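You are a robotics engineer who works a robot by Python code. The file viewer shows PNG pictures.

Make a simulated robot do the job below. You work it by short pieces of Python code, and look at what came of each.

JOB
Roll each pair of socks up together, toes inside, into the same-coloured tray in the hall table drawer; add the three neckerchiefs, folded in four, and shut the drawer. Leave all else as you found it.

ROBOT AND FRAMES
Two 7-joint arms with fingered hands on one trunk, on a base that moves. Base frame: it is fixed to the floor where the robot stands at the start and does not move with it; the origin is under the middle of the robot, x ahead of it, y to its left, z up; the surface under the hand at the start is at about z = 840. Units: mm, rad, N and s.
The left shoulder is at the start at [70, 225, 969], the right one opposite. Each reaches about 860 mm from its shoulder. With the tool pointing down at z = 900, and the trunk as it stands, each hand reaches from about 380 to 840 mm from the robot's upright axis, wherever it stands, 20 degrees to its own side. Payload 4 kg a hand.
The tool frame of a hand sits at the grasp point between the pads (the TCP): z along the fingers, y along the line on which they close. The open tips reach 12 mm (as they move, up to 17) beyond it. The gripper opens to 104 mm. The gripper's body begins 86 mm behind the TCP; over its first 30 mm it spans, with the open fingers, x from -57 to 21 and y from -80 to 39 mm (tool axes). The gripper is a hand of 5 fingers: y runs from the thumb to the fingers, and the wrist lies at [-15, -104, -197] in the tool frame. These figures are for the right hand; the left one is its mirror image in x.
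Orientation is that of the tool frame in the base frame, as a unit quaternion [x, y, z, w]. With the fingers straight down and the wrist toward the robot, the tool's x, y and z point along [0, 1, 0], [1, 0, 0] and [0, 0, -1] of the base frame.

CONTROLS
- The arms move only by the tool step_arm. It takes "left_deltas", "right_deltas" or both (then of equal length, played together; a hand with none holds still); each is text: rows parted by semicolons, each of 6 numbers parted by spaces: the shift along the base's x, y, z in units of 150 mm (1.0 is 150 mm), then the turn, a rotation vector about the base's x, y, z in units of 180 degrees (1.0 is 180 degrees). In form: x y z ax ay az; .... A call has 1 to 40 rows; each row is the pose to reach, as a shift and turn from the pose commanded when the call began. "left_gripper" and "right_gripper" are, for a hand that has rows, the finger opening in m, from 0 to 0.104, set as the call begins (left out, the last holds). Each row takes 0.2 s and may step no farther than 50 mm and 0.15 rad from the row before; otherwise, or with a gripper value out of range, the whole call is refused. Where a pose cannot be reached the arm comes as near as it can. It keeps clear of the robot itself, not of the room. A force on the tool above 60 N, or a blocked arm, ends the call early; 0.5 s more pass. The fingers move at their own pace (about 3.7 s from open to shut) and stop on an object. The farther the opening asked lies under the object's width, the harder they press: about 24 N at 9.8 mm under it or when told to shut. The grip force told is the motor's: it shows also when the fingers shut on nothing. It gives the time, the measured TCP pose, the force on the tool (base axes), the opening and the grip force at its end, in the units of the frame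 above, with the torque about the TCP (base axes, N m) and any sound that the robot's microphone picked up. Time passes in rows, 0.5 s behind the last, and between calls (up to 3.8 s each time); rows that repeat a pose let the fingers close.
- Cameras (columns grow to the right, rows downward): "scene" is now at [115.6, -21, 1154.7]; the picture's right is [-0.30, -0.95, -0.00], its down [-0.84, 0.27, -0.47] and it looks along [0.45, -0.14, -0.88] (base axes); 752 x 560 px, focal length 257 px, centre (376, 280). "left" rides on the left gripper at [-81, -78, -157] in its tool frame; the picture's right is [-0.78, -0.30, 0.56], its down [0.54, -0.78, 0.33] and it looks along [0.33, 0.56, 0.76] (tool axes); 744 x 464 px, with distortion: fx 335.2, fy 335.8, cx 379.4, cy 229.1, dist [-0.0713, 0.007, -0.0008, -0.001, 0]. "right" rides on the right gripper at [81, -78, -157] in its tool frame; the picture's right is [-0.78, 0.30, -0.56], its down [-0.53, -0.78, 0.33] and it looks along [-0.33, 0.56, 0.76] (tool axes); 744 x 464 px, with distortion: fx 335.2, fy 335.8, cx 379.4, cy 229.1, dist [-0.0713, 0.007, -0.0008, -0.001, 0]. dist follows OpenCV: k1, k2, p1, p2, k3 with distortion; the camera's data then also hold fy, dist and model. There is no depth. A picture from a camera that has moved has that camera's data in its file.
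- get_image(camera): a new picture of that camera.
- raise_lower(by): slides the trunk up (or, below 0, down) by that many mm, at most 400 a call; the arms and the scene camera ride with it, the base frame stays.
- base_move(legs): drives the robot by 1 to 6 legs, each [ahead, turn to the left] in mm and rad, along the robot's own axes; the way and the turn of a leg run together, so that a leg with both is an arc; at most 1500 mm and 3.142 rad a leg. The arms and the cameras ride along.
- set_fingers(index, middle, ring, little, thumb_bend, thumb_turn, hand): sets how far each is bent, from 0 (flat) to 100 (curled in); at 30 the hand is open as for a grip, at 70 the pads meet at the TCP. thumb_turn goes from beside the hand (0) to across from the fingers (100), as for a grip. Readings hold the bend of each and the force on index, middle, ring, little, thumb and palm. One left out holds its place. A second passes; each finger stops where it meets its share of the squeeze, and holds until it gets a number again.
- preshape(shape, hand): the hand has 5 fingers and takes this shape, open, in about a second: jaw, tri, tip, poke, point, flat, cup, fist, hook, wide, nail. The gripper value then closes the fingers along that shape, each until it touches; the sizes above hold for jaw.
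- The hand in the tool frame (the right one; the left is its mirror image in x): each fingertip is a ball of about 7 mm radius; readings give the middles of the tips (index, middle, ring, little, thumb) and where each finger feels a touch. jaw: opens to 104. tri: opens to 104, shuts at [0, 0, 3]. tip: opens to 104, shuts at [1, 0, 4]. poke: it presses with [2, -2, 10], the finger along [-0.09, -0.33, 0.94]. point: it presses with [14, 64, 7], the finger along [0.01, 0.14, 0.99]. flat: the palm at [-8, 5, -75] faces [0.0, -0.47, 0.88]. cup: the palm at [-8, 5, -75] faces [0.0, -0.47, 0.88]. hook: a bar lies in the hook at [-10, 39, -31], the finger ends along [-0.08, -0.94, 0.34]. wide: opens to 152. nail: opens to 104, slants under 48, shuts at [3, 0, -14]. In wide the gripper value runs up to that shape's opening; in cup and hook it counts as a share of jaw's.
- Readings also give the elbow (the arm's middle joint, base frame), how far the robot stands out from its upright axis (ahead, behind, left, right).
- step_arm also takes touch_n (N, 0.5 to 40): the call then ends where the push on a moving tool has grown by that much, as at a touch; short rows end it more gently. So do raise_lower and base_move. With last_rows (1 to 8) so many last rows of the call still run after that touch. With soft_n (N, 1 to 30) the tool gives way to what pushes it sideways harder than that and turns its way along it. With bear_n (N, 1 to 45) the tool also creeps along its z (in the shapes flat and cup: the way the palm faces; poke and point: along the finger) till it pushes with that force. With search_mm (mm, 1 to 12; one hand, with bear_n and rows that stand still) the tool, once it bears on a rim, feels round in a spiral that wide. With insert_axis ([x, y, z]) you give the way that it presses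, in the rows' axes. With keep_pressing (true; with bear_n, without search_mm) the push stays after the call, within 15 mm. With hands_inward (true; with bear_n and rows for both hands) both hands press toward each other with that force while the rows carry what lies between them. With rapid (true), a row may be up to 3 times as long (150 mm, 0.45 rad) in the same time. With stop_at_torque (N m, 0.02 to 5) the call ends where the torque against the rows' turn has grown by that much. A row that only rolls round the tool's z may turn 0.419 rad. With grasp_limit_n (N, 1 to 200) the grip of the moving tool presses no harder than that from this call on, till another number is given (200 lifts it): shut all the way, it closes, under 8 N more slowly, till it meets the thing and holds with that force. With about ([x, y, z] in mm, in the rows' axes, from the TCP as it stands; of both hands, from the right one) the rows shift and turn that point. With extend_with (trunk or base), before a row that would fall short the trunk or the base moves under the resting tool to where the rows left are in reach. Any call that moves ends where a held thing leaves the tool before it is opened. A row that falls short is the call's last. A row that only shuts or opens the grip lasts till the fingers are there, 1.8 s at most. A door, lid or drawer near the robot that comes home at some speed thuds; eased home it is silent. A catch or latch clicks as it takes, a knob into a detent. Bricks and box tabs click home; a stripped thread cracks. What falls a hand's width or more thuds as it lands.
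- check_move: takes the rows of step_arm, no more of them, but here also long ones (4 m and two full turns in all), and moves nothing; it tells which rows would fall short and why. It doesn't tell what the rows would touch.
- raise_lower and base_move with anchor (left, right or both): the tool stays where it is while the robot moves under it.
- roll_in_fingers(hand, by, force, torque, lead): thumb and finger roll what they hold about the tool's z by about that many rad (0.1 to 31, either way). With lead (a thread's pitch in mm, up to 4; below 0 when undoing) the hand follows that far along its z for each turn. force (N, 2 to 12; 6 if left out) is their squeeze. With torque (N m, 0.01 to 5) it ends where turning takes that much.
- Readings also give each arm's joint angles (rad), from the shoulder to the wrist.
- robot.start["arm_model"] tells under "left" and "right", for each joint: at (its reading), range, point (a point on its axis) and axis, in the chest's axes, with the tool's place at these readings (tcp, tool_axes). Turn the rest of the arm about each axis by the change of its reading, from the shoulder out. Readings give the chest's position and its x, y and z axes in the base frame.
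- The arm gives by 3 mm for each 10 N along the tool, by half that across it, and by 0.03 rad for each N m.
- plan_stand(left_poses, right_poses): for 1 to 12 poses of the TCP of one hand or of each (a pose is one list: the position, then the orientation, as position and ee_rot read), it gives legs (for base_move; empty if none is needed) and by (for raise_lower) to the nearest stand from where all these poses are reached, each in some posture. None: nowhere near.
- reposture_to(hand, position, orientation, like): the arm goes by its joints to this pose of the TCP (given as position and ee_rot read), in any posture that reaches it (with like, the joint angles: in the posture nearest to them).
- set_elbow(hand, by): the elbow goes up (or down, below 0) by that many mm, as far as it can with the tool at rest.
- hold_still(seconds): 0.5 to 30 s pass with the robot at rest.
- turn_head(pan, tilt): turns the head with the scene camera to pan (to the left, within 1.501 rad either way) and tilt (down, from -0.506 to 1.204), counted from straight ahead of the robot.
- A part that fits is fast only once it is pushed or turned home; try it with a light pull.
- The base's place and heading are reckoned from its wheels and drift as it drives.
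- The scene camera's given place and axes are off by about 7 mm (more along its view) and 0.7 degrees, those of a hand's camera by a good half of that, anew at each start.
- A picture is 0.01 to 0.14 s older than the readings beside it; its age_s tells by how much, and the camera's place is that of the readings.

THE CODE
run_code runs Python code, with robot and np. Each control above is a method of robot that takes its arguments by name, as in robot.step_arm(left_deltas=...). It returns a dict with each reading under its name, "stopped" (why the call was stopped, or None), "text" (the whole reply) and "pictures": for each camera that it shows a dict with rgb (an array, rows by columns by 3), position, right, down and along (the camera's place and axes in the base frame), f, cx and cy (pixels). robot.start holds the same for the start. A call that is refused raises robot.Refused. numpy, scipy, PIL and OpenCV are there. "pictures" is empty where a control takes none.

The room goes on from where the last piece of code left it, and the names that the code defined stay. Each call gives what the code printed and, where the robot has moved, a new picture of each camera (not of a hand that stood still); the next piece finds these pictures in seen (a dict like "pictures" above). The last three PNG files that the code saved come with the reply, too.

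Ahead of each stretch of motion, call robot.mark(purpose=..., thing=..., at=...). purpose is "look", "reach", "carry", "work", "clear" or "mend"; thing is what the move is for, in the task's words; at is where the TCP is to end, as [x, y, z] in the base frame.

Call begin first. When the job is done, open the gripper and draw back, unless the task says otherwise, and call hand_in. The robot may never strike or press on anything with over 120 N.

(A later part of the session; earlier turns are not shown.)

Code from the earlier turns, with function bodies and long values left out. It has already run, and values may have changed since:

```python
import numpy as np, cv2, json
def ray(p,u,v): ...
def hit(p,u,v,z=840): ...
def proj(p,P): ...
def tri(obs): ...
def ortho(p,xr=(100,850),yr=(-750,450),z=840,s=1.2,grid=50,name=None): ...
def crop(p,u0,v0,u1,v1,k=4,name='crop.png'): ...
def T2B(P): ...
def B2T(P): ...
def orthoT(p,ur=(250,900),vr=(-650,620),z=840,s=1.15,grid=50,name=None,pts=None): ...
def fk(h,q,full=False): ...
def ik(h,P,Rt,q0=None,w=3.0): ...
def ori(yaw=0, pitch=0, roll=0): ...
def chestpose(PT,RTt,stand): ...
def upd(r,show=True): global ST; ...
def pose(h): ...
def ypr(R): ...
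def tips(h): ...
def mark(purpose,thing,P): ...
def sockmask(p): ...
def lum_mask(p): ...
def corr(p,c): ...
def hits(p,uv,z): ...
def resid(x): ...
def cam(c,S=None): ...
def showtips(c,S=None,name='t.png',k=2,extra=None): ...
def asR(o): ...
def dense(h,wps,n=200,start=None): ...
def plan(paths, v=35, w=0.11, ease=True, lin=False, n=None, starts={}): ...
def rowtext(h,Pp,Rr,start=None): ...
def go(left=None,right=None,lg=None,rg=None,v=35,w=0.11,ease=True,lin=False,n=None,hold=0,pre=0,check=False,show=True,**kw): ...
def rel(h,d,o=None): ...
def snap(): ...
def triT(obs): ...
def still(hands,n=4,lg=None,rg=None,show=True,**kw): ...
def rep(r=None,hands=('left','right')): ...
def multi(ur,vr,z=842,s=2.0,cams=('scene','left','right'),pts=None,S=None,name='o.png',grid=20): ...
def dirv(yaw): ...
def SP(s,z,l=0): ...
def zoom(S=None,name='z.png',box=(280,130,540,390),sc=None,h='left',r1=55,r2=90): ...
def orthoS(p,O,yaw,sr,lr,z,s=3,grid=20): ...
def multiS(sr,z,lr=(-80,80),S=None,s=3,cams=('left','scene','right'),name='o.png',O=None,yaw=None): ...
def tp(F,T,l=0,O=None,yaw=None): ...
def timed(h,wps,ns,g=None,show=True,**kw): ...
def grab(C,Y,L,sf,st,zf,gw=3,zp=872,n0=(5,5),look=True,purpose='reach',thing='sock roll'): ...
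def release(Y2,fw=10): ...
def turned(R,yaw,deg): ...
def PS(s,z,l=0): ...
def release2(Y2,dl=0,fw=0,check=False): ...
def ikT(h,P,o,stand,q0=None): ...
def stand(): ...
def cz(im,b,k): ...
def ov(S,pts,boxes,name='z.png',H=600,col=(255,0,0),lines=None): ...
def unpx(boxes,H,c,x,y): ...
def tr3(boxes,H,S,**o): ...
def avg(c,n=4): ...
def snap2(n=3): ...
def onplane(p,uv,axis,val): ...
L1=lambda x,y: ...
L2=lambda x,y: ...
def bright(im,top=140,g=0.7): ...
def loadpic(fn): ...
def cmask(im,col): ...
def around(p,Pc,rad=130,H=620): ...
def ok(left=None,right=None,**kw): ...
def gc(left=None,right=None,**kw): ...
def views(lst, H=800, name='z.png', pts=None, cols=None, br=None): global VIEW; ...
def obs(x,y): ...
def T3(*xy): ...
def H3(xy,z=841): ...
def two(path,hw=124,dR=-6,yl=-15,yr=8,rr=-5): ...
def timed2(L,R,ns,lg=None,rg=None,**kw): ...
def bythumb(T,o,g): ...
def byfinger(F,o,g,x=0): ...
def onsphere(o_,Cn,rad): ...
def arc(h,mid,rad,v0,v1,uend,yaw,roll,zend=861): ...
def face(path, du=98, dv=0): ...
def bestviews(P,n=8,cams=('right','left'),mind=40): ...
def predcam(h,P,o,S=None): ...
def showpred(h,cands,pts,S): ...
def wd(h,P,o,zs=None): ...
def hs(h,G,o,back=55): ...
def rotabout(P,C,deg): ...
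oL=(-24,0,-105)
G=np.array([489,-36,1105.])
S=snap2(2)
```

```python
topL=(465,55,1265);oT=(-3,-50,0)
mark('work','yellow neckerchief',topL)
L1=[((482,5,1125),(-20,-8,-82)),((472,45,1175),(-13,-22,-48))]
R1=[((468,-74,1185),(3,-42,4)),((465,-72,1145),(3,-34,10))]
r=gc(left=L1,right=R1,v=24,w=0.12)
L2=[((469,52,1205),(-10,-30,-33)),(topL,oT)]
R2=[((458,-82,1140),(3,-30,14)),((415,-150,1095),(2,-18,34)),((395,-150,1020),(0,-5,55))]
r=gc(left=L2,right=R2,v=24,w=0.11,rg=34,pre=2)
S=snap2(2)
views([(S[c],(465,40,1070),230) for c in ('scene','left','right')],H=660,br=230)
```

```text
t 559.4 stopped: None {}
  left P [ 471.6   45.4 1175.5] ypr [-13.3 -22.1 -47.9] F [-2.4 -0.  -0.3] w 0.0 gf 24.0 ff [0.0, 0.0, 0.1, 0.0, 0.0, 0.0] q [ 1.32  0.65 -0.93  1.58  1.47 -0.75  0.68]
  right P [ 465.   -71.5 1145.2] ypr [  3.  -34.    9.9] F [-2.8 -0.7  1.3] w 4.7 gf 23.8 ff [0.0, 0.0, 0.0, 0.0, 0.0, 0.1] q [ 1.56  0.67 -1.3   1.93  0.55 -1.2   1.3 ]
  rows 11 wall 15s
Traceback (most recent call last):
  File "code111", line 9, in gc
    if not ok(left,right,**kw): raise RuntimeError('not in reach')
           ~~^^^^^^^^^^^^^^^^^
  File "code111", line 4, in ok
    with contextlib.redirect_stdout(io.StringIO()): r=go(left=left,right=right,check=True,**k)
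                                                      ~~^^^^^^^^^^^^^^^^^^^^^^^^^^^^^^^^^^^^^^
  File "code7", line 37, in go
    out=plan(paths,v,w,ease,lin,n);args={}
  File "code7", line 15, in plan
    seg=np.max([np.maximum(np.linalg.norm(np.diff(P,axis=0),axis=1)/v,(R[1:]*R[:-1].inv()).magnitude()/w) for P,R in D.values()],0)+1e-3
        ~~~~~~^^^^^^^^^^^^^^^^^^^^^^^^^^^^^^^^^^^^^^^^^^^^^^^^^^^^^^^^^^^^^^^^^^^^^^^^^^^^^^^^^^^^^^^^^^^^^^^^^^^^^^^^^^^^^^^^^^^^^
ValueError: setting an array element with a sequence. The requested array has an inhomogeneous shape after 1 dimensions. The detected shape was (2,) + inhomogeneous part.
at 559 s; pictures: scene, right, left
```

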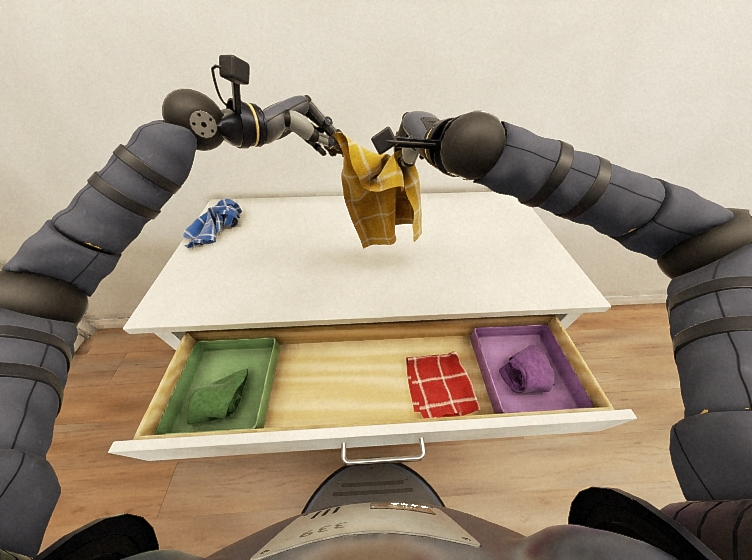

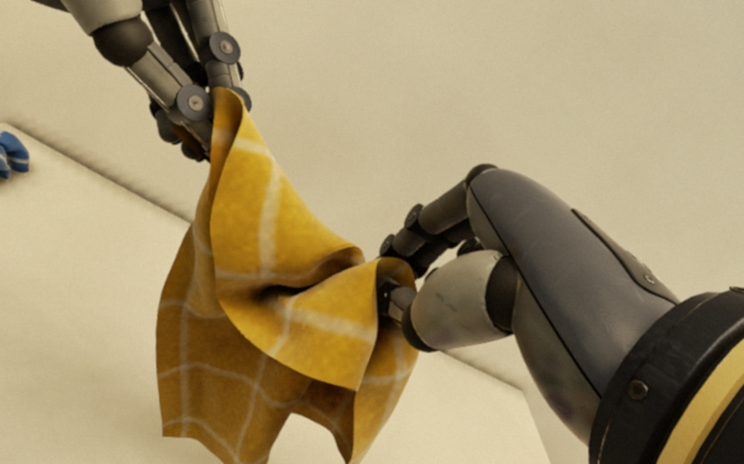

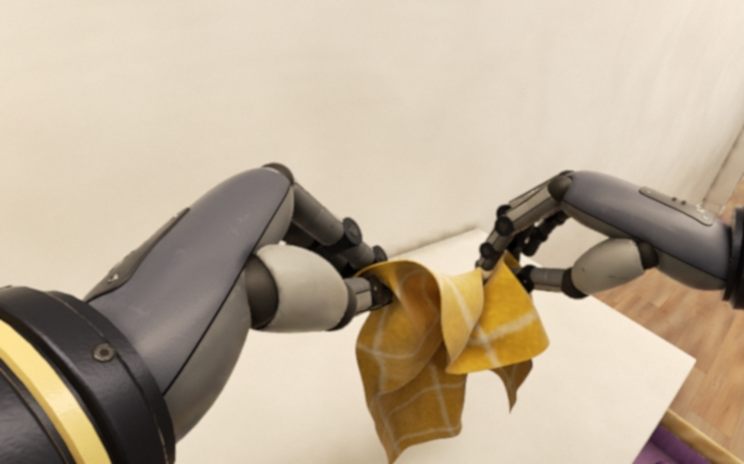

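```python
L2=[((470,50,1195),(-11,-27,-38)),((467,54,1240),(-6,-41,-15)),(topL,oT)]
R2=[((450,-84,1152),(3,-28,12)),((410,-150,1105),(2,-16,32)),((395,-150,1020),(0,-5,55))]
r=gc(left=L2,right=R2,v=24,w=0.11,rg=34,pre=2)
S=snap2(2)
views([(S[c],(465,40,1070),230) for c in ('scene','left','right')],H=660,br=230)
```

```text
t 566.3 stopped: None {}
  left P [ 465.1   54.7 1264.9] ypr [ -2.9 -50.   -0.4] F [-1.8  1.3 -0.8] w 0.0 gf 24.2 ff [0.1, 0.0, 0.0, 0.0, 0.0, 0.0] q [ 1.65  0.48 -1.2   1.89  0.31 -1.43  1.21]
  right P [ 394.8 -150.5 1020.3] ypr [ 0.3 -5.  55.3] F [-2.9 -1.2 -1.2] w 35.5 gf 0.1 ff [0.0, 0.0, 0.1, 0.0, 0.0, 0.0] q [ 1.14  1.14 -1.21  1.9   1.56 -0.44  0.92]
  rows 13 wall 14s
at 567 s; pictures: scene, right, left, z.png
```

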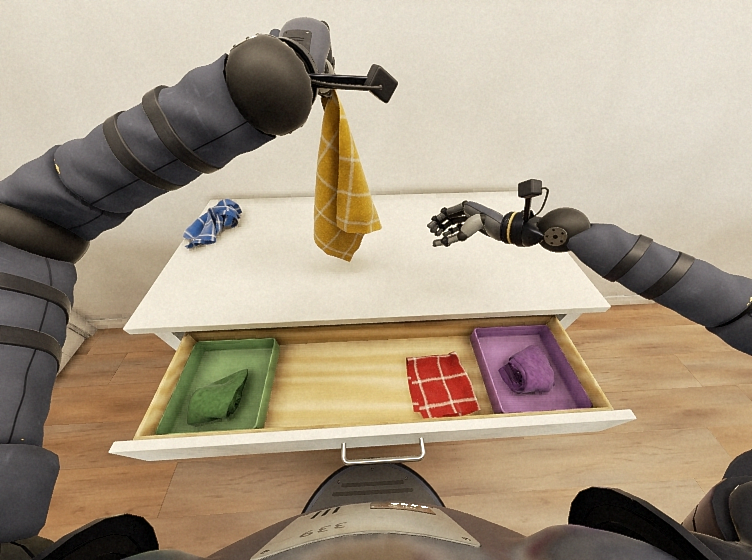

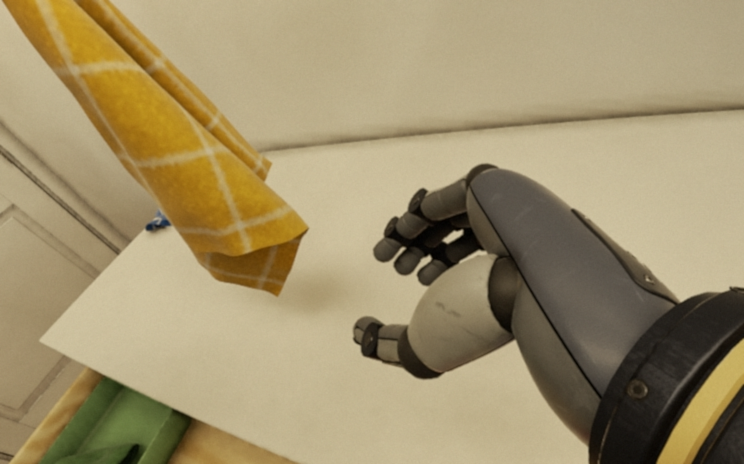

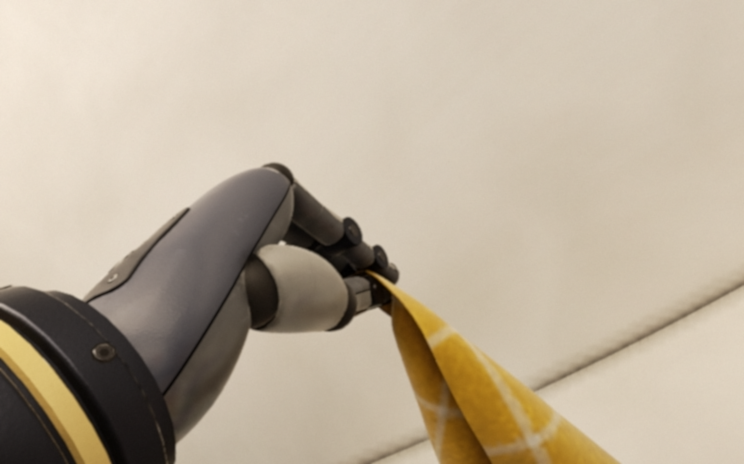

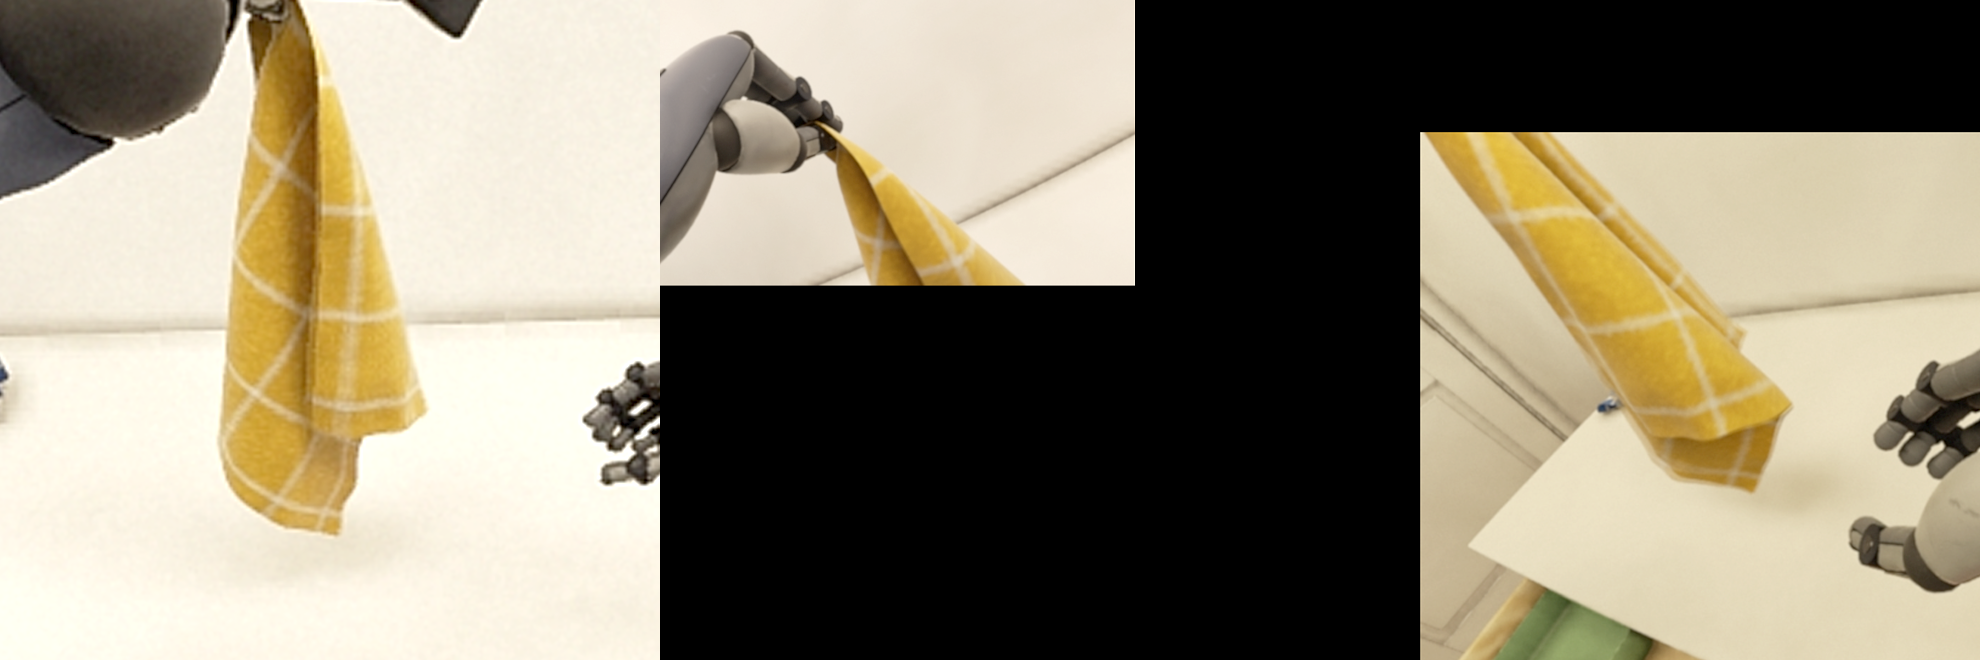

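```python
S=snap2(3)
views([(S[c],(440,20,1010),110) for c in ('scene','right')],H=950,br=230)
am=robot.start['arm_model']['right']
print(type(am));print([ (np.round(j['range'],2).tolist(),np.round(j['axis'],2).tolist()) for j in (am if isinstance(am,list) else am.get('joints',[]))] or am)
```

```text
<class 'dict'>
{'at': [1.42384, 1.38195, -0.71524, 2.10085, 1.49138, -1.70047, 0.65258], 'range': [[-1.15192, 2.96706], [-0.40143, 2.56563], [-2.56563, 2.56563], [0.03491, 2.51327], [-2.86234, 2.86234], [-2.00713, 2.00713], [-3.00197, 3.00197]], 'point': [[69.8, -154.9, 0.1], [69.8, -224.9, 0.1], [88.2, -322.1, -2.6], [146.1, -546.6, 4.1], [211.5, -502.5, 67.5], [327.7, -375.4, 189.1], [360.8, -375.3, 145.2]], 'axis': [[0.0, -1.0, 0.0001], [-0.1462, -0.0001, -0.9893], [0.1858, -0.9822, -0.0273], [-0.6376, -0.1417, 0.7572], [0.5511, 0.6029, 0.5769], [0.486, -0.7939, 0.3653], [0.6013, 0.0004, -0.799]], 'slides': [False, False, False, False, False, False, False], 'tcp': [432.0, -360.3, -8.2], 'tool_axes': [[-0.0011, 1.0, -0.0003], [1.0, 0.0011, -0.0006], [-0.0006, -0.0003, -1.0]]}
at 571 s; pictures: z.png
```

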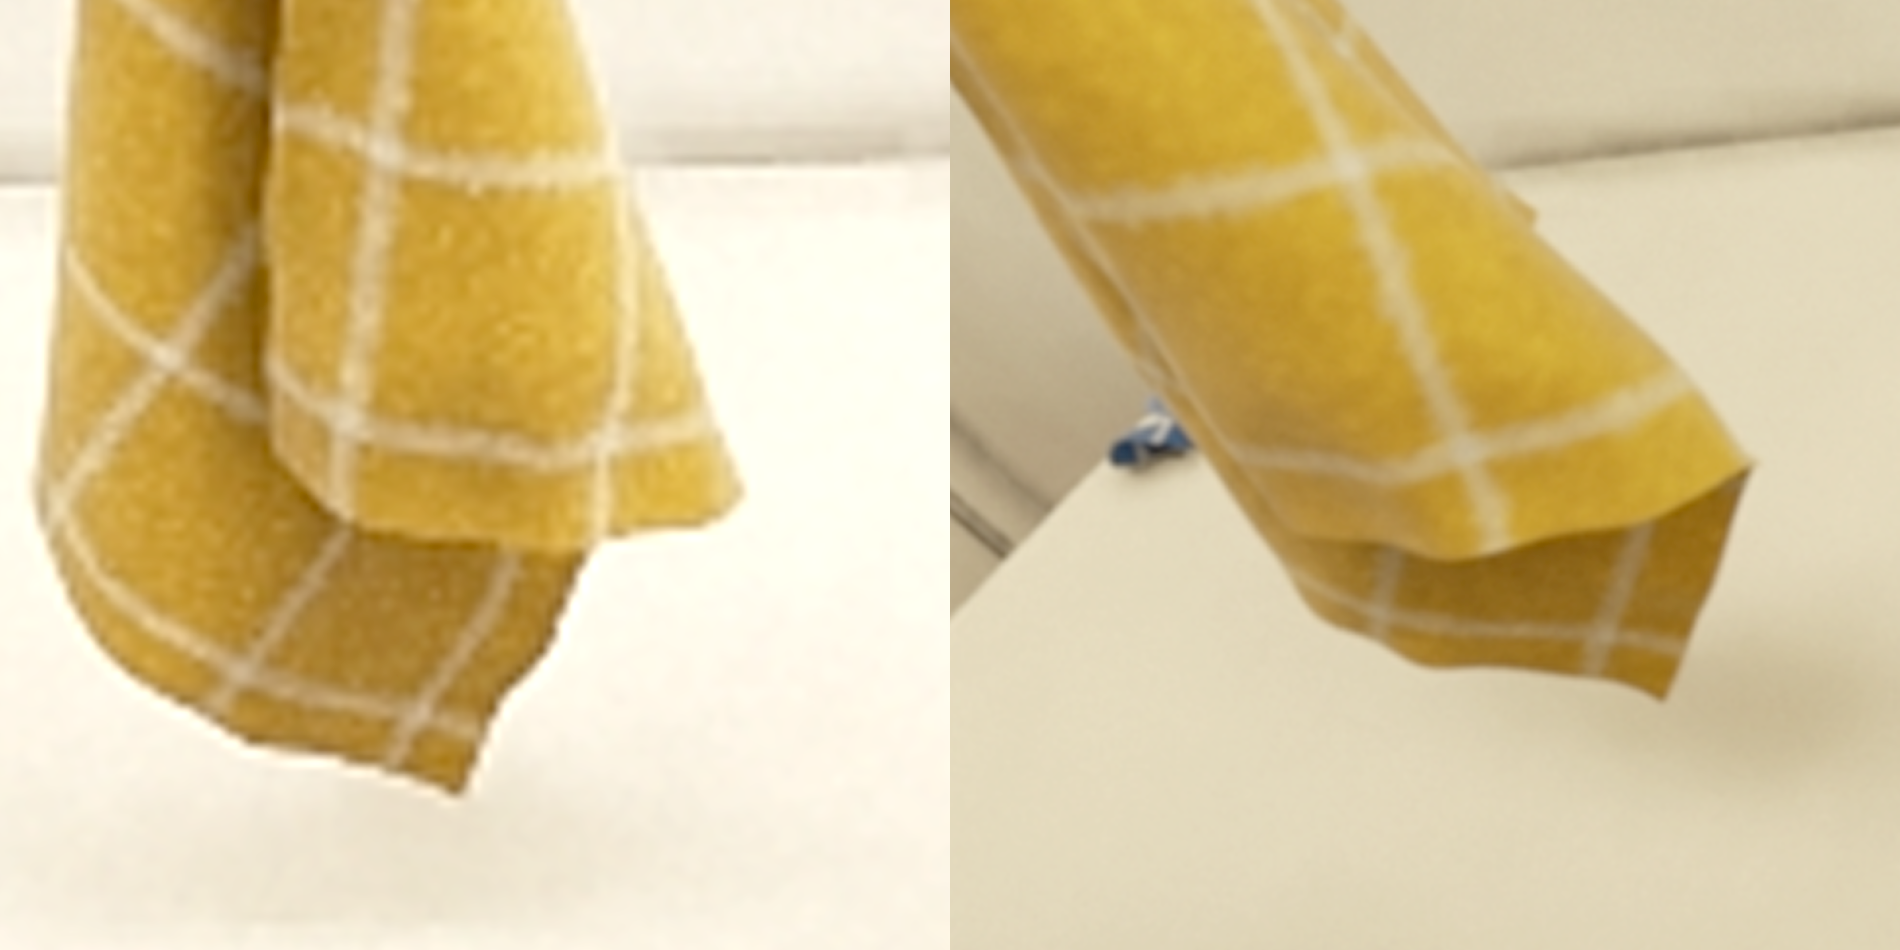

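```python
print('cross near1',T3((345,420),(1235,455)))
print('cross near2',T3((607,445),(1468,455)))
print('up2',T3((622,172),(1350,165)))
print('fold',T3((742,490),(1753,462)))
print('bottom',T3((460,795),(1667,700)))
print('bcross',T3((418,720),(1603,638)),T3((240,672),(1382,612)))
print('far tip',onsphere(obs(1535,215),pose('left')[0],268))
S2=snap2(3)
print(np.abs(S2['right']['rgb'].astype(float)-S['right']['rgb']).max())
views([(S2[c],(470,20,1100),200) for c in ('scene','right','left')],H=660,br=230)
```

```text
cross near1 (array([ 422.6,   46.5, 1036.2]), array([2.2, 2.2]))
cross near2 (array([ 433.9,  -10.4, 1023. ]), array([1., 1.]))
up2 (array([ 448.4,  -15.5, 1084.5]), array([2.7, 2.7]))
fold (array([471.5, -44.3, 982. ]), array([2.3, 2.3]))
bottom (array([458.9,  31. , 889.3]), array([0.2, 0.2]))
bcross (array([460.8,  40.5, 916.1]), array([0.2, 0.2])) (array([435.5,  80.6, 955.9]), array([0.6, 0.6]))
far tip [array([ 369.6, -153.1, 1125.1]), array([ 545.7,   64.9, 1009.5])]
95.0
at 573 s; pictures: z.png
```

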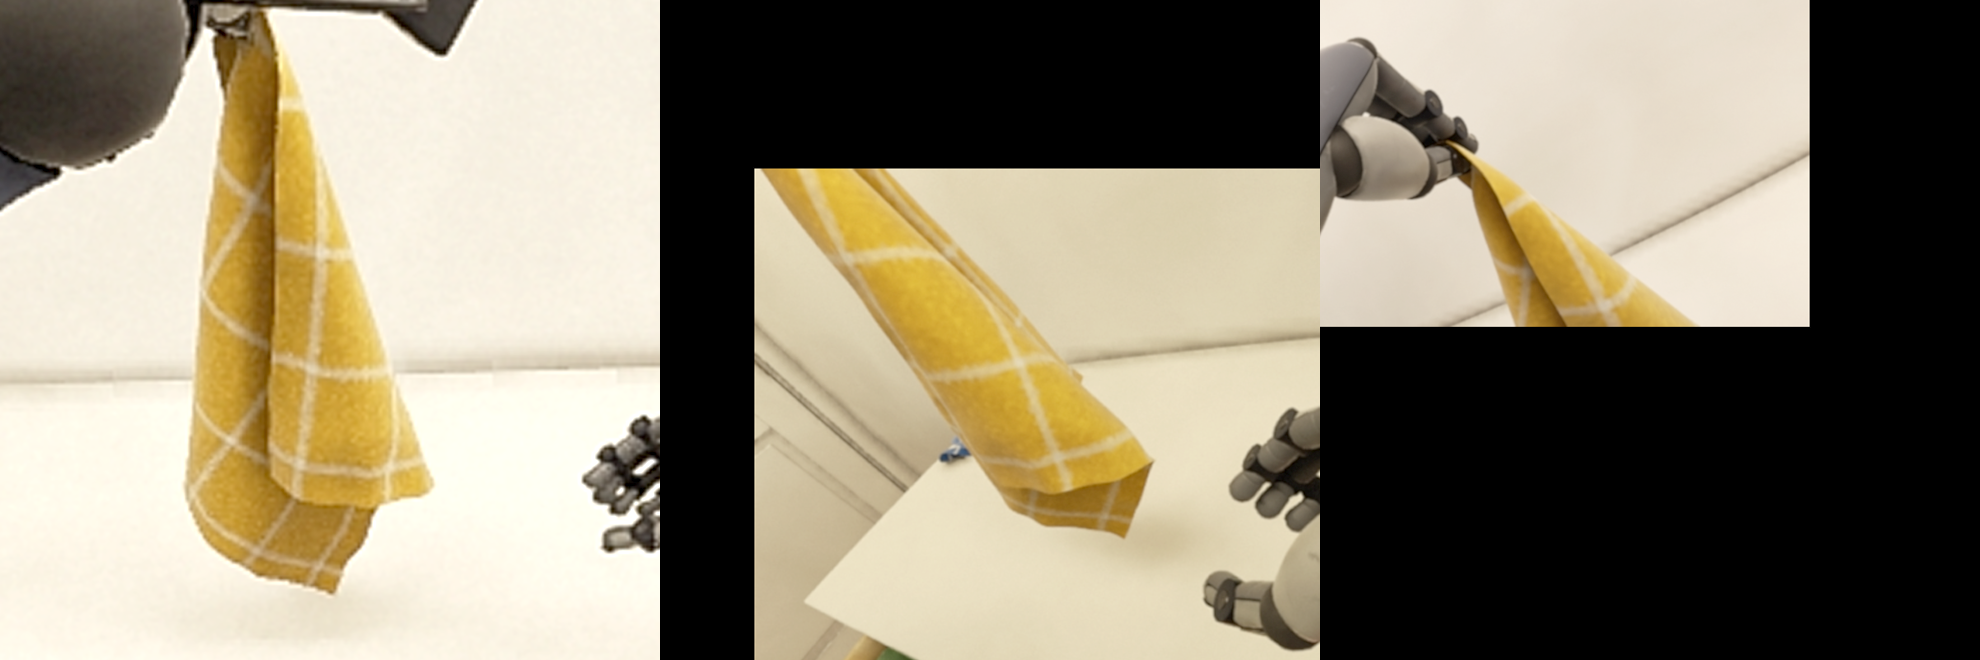

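```python
mark('reach','yellow neckerchief',(470,-15,1025))
r=gc(left=[((455,50,1265),(-30,-45,0)),((445,45,1265),(-56,-40,0))],right=[((440,-145,1018),(0,-2,68)),((472,-120,1015),(0,0,80))],v=20,w=0.075)
S=snap2(2);S=snap2(3)
views([(S[c],(450,0,1030),140) for c in ('scene','right','left')],H=660,br=230)
```

```text
t 576.5 stopped: None {}
  left P [ 444.8   44.3 1264.7] ypr [-55.9 -40.1   0.1] F [-2.2  1.7 -0.6] w 0.0 gf 24.4 ff [0.1, 0.1, 0.0, 0.0, 0.0, 0.1] q [ 1.62  0.68 -1.07  1.58  1.7  -0.76 -0.07]
  right P [ 472.1 -120.2 1014.8] ypr [ 0.1  0.1 79.9] F [-4.7 -2.3  0.2] w 35.5 gf 0.2 ff [0.1, 0.1, 0.1, 0.1, 0.1, 0.1] q [ 0.86  0.8  -0.88  1.48  2.18 -0.48  0.36]
  rows 15 wall 10s
at 577 s; pictures: scene, right, left, z.png
```

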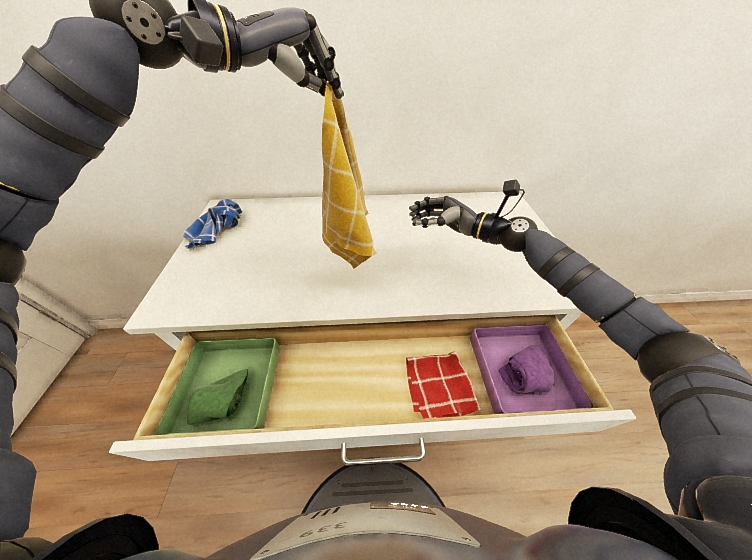

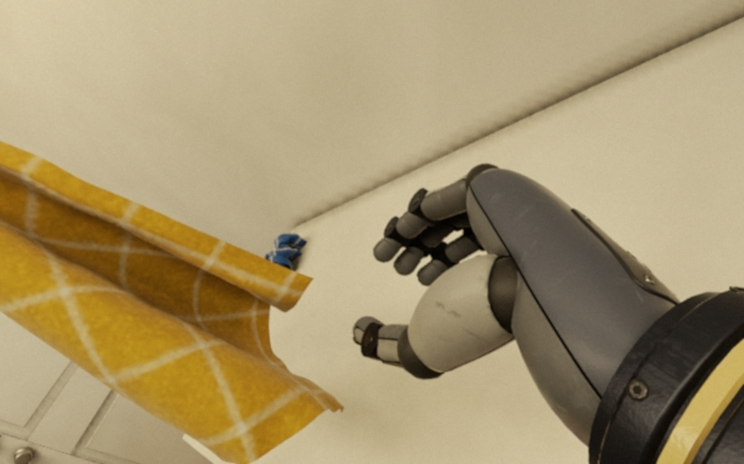

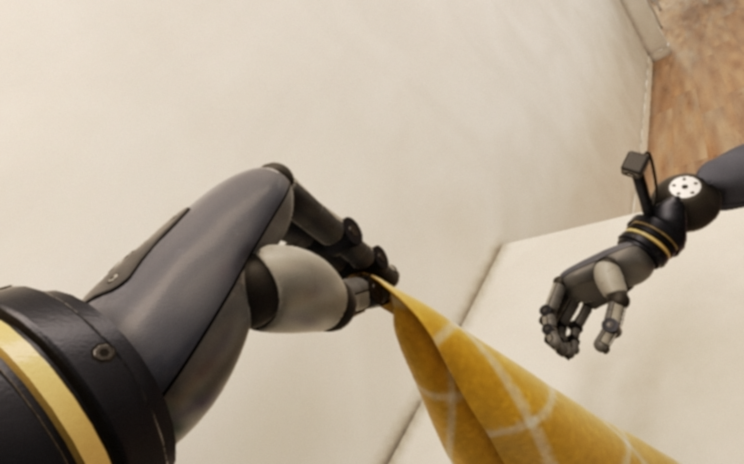

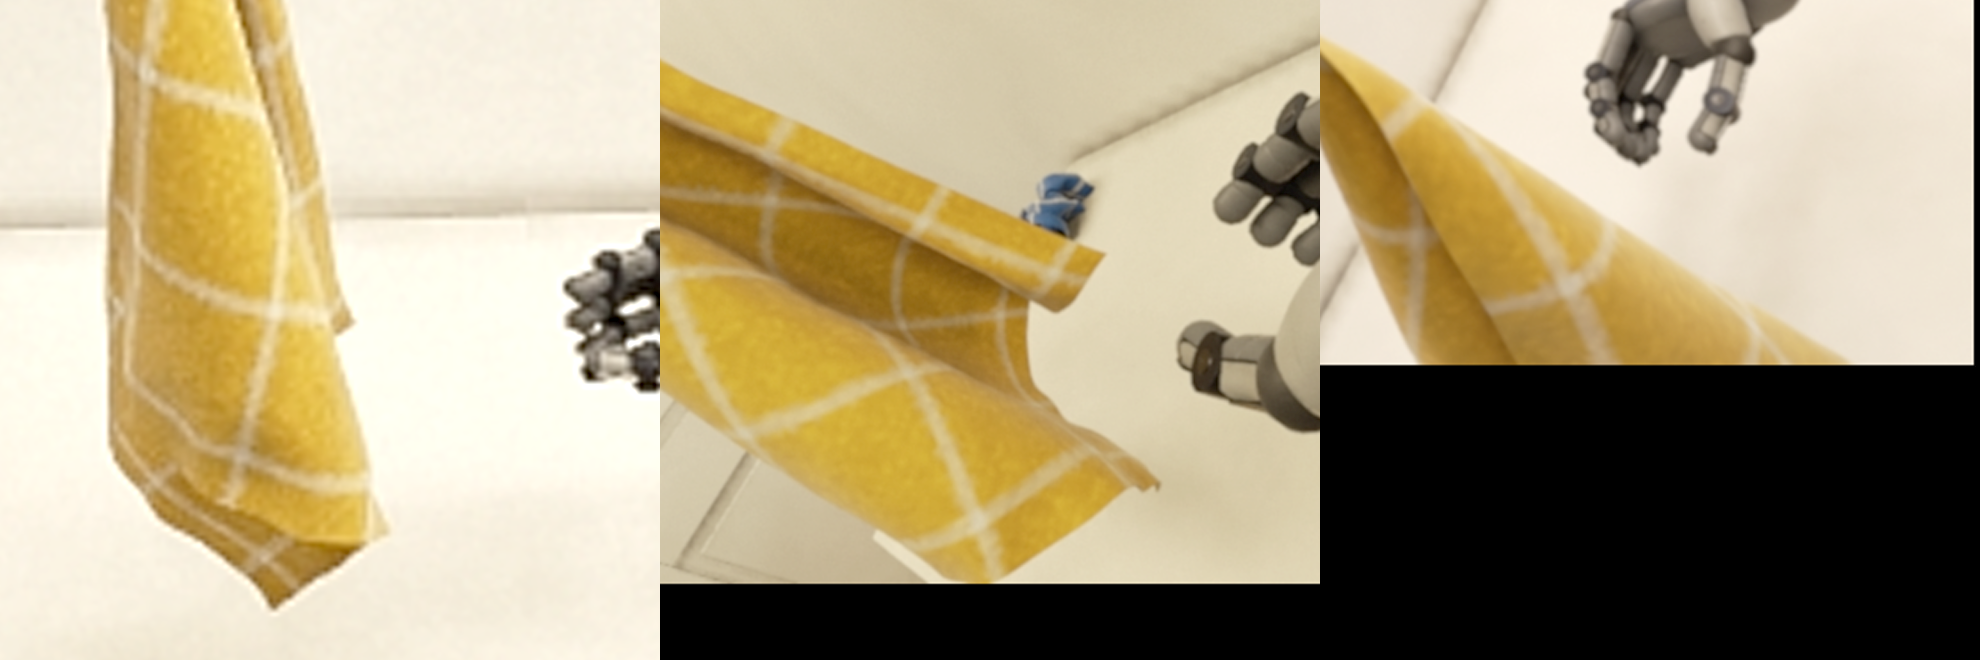

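```python
S0=S;S=snap2(3)
print(np.abs(S0['right']['rgb'].astype(float)-S['right']['rgb']).mean())
views([(S[c],(480,10,1035),75) for c in ('scene','right')],H=950,br=230)
```

```text
3.474352289581016
at 577 s; pictures: z.png
```

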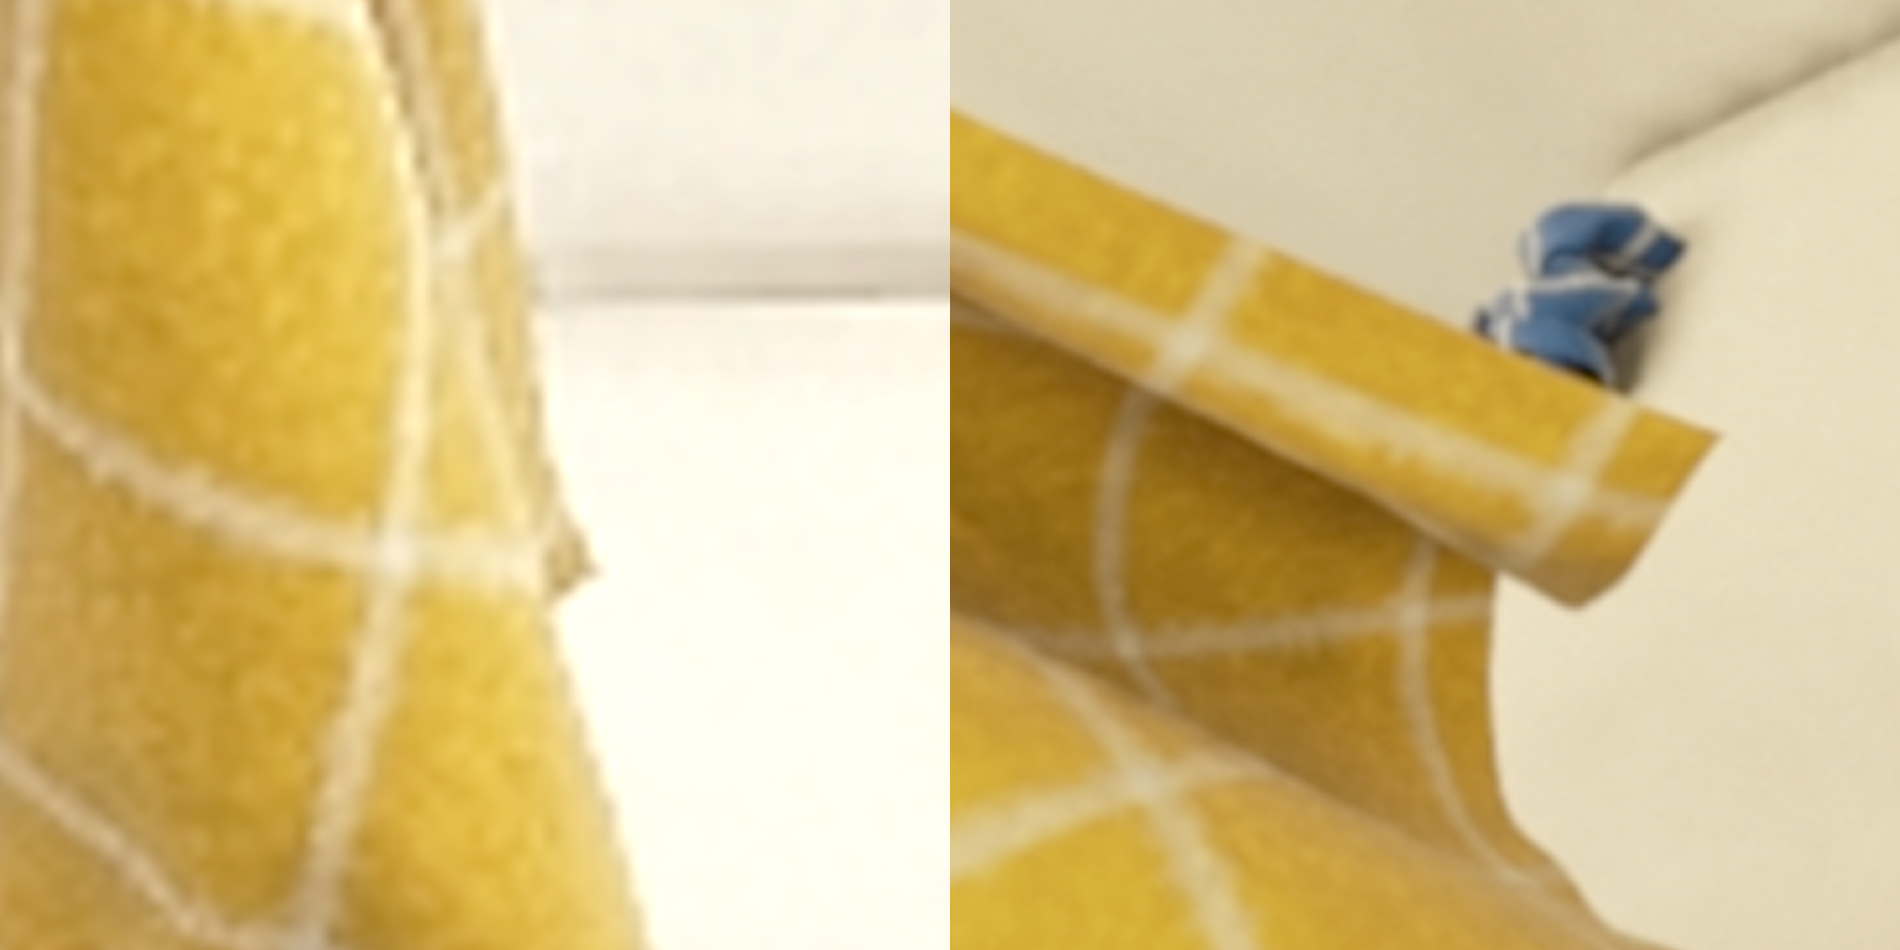

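```python
S0=S;S=snap2(3)
print(np.abs(S0['right']['rgb'].astype(float)-S['right']['rgb']).mean())
views([(S[c],(480,10,1035),75) for c in ('scene','right')],H=950,br=230)
```

```text
0.8010463014460512
at 577 s; pictures: z.png
```

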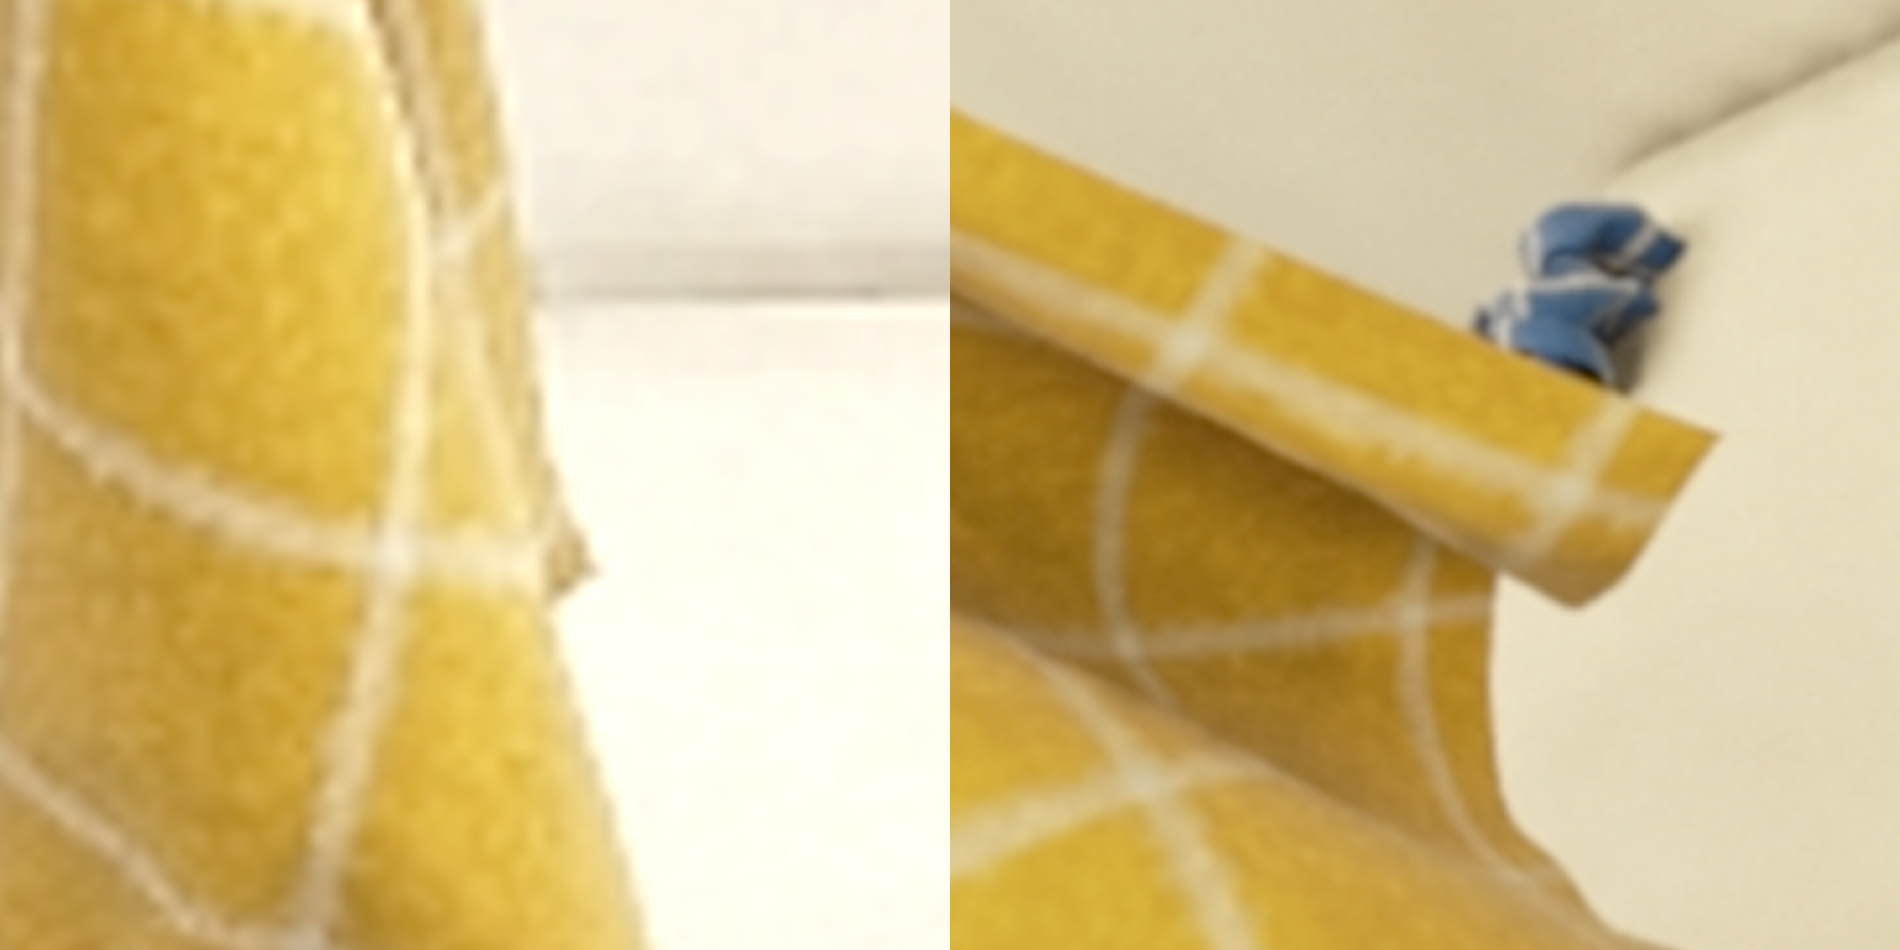

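```python
A=T3((597,575),(1720,437));print('tip',A)
H2=T3((503,192),(1250,240));print('hem2',H2)
X2=T3((445,250),(1185,345));print('cross2',X2)
H1=T3((565,505),(1622,402));print('hem1',H1)
print('cross1',onsphere(obs(1570,495),H1[0],22))
print('curl',onsphere(obs(1577,605),A[0],40))
print('body',onsphere(obs(1412,612),H1[0],70),onsphere(obs(1412,612),H1[0],60))
print('near fold',T3((650,950),(1700,950)))
```

```text
tip (array([505.3,  -9.1, 999.4]), array([0.6, 0.6]))
hem2 (array([ 493.4,    3.6, 1077.2]), array([1.6, 1.6]))
cross2 (array([ 478. ,   12.6, 1075.8]), array([0.7, 0.7]))
hem1 (array([ 502.6,   -4.1, 1015.5]), array([1.1, 1.1]))
cross1 [array([ 482.4,  -11.5, 1020.2]), array([ 491.4,   14. , 1009.8])]
curl [array([ 467.7,  -13.9, 1012.1]), array([477.6,  19.7, 997.1])]
body [array([ 448.6,  -38.8, 1043.4]), array([ 472.4,   58.7, 1008.8])] [array([ 451.8,  -25.9, 1038.8]), array([ 469.2,   45.7, 1013.4])]
Traceback (most recent call last):
  File "code204", line 8, in <module>
    print('near fold',T3((650,950),(1700,950)))
                      ~~^^^^^^^^^^^^^^^^^^^^^^
  File "code112", line 19, in T3
    def T3(*xy): return triT([obs(*a) for a in xy])
                        ~~~~^^^^^^^^^^^^^^^^^^^^^^^
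  File "code9", line 7, in triT
    P,e=tri(obs);return B2T(P).round(1),np.round(e,1)
        ~~~^^^^^
  File "code2", line 31, in tri
    for p,u,v in obs:
        ^^^^^
TypeError: cannot unpack non-iterable NoneType object
at 577 s; pictures: none, as the robot has not moved
```

```python
oR=(22,0,78);G=np.array([423,-14,1022.])
mark('reach','yellow neckerchief',G)
r=gc(left=[((415,45,1265),(-88,-38,0))],right=[(hs('right',G,oR,78),oR)],v=14,w=0.06)
S=snap2(1)
```

```text
t 579.9 stopped: None {}
  left P [ 414.9   44.9 1265. ] ypr [-88.3 -38.    0.3] F [-2.7 -0.1  1.4] w 0.0 gf 24.3 ff [0.1, 0.0, 0.1, 0.1, 0.1, 0.0] q [ 1.57  0.48 -0.87  1.14  2.22 -1.28 -0.78]
  right P [ 451.5  -84.5 1037.8] ypr [21.8  0.  78.2] F [-2.3 -2.2  0.5] w 35.5 gf 0.0 ff [0.0, 0.0, 0.1, 0.1, 0.0, 0.1] q [ 1.01  0.64 -0.87  1.22  2.3  -0.96  0.17]
  rows 11 wall 7s
at 580 s; pictures: scene, right, left
```

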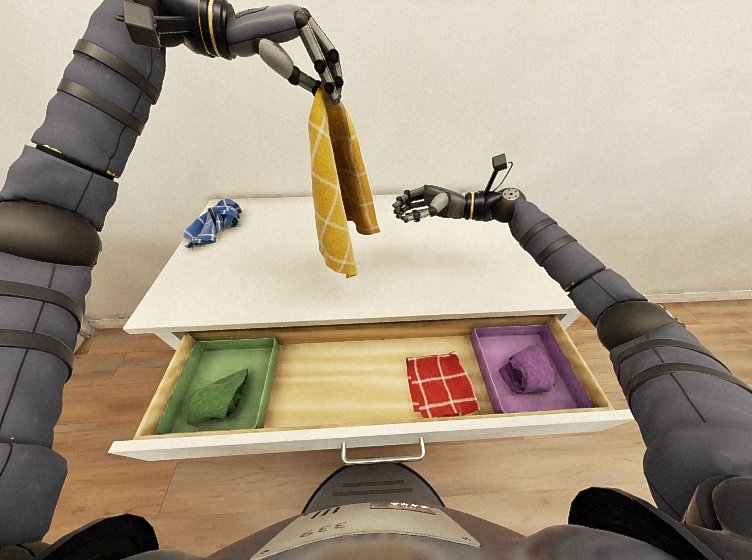

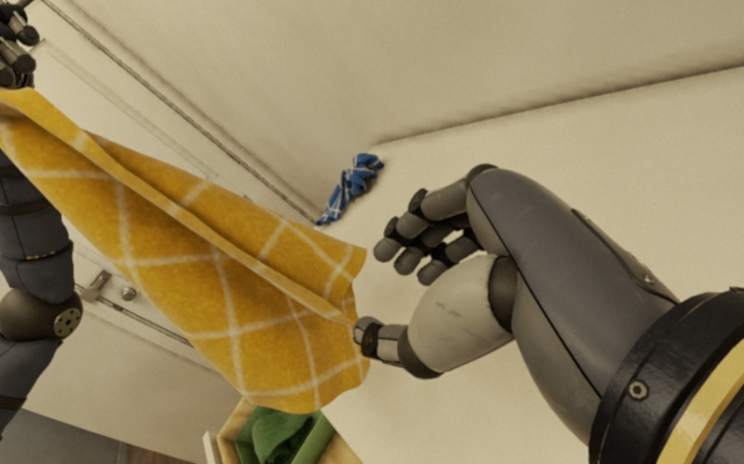

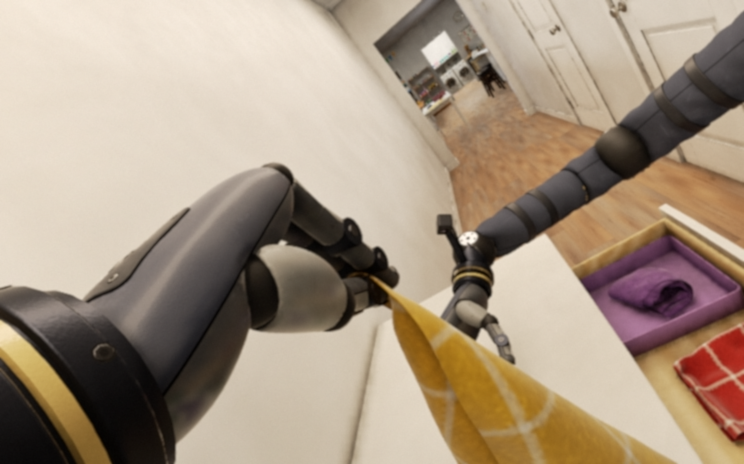

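```python
S0=snap2(1);S=snap2(3)
print(np.abs(S0['right']['rgb'].astype(float)-S['right']['rgb']).mean())
views([(S[c],(425,-15,1030),75) for c in ('scene','right')],H=950,br=230,pts=[G])
```

```text
1.2479008311704363
at 581 s; pictures: z.png
```

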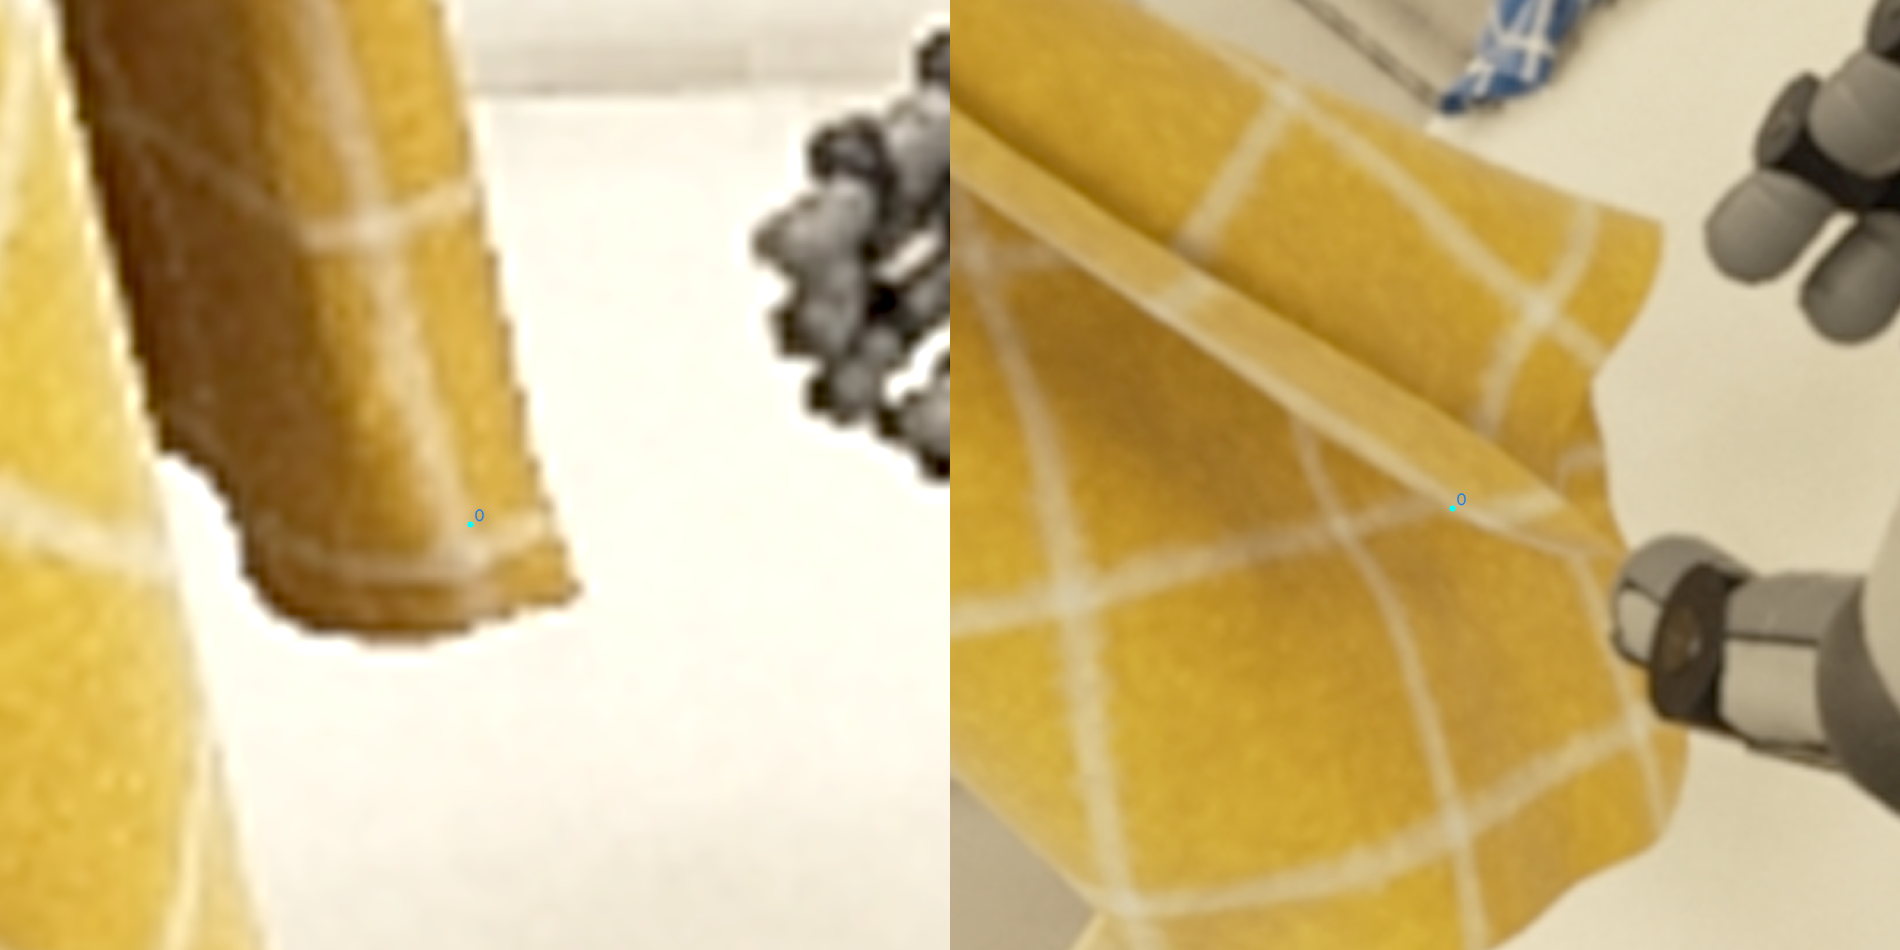

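```python
A=T3((582,597),(1628,558));print('tip',A)
H1=T3((548,520),(1558,497));print('hem1',H1)
X1=T3((465,560),(1508,522));print('cross1',X1)
H2=T3((475,192),(1212,281));print('hem2',H2)
X2=T3((378,228),(1168,303));print('cross2',X2)
```

```text
tip (array([ 431.7,  -32.5, 1000.3]), array([0.2, 0.2]))
hem1 (array([ 433.6,  -27. , 1014.4]), array([0., 0.]))
cross1 (array([ 426.3,  -13.4, 1011.9]), array([0.5, 0.5]))
hem2 (array([ 431. ,  -15.7, 1076.8]), array([0.3, 0.3]))
cross2 (array([ 4.2460e+02, -1.0000e+00,  1.0755e+03]), array([0.4, 0.4]))
at 581 s; pictures: none, as the robot has not moved
```

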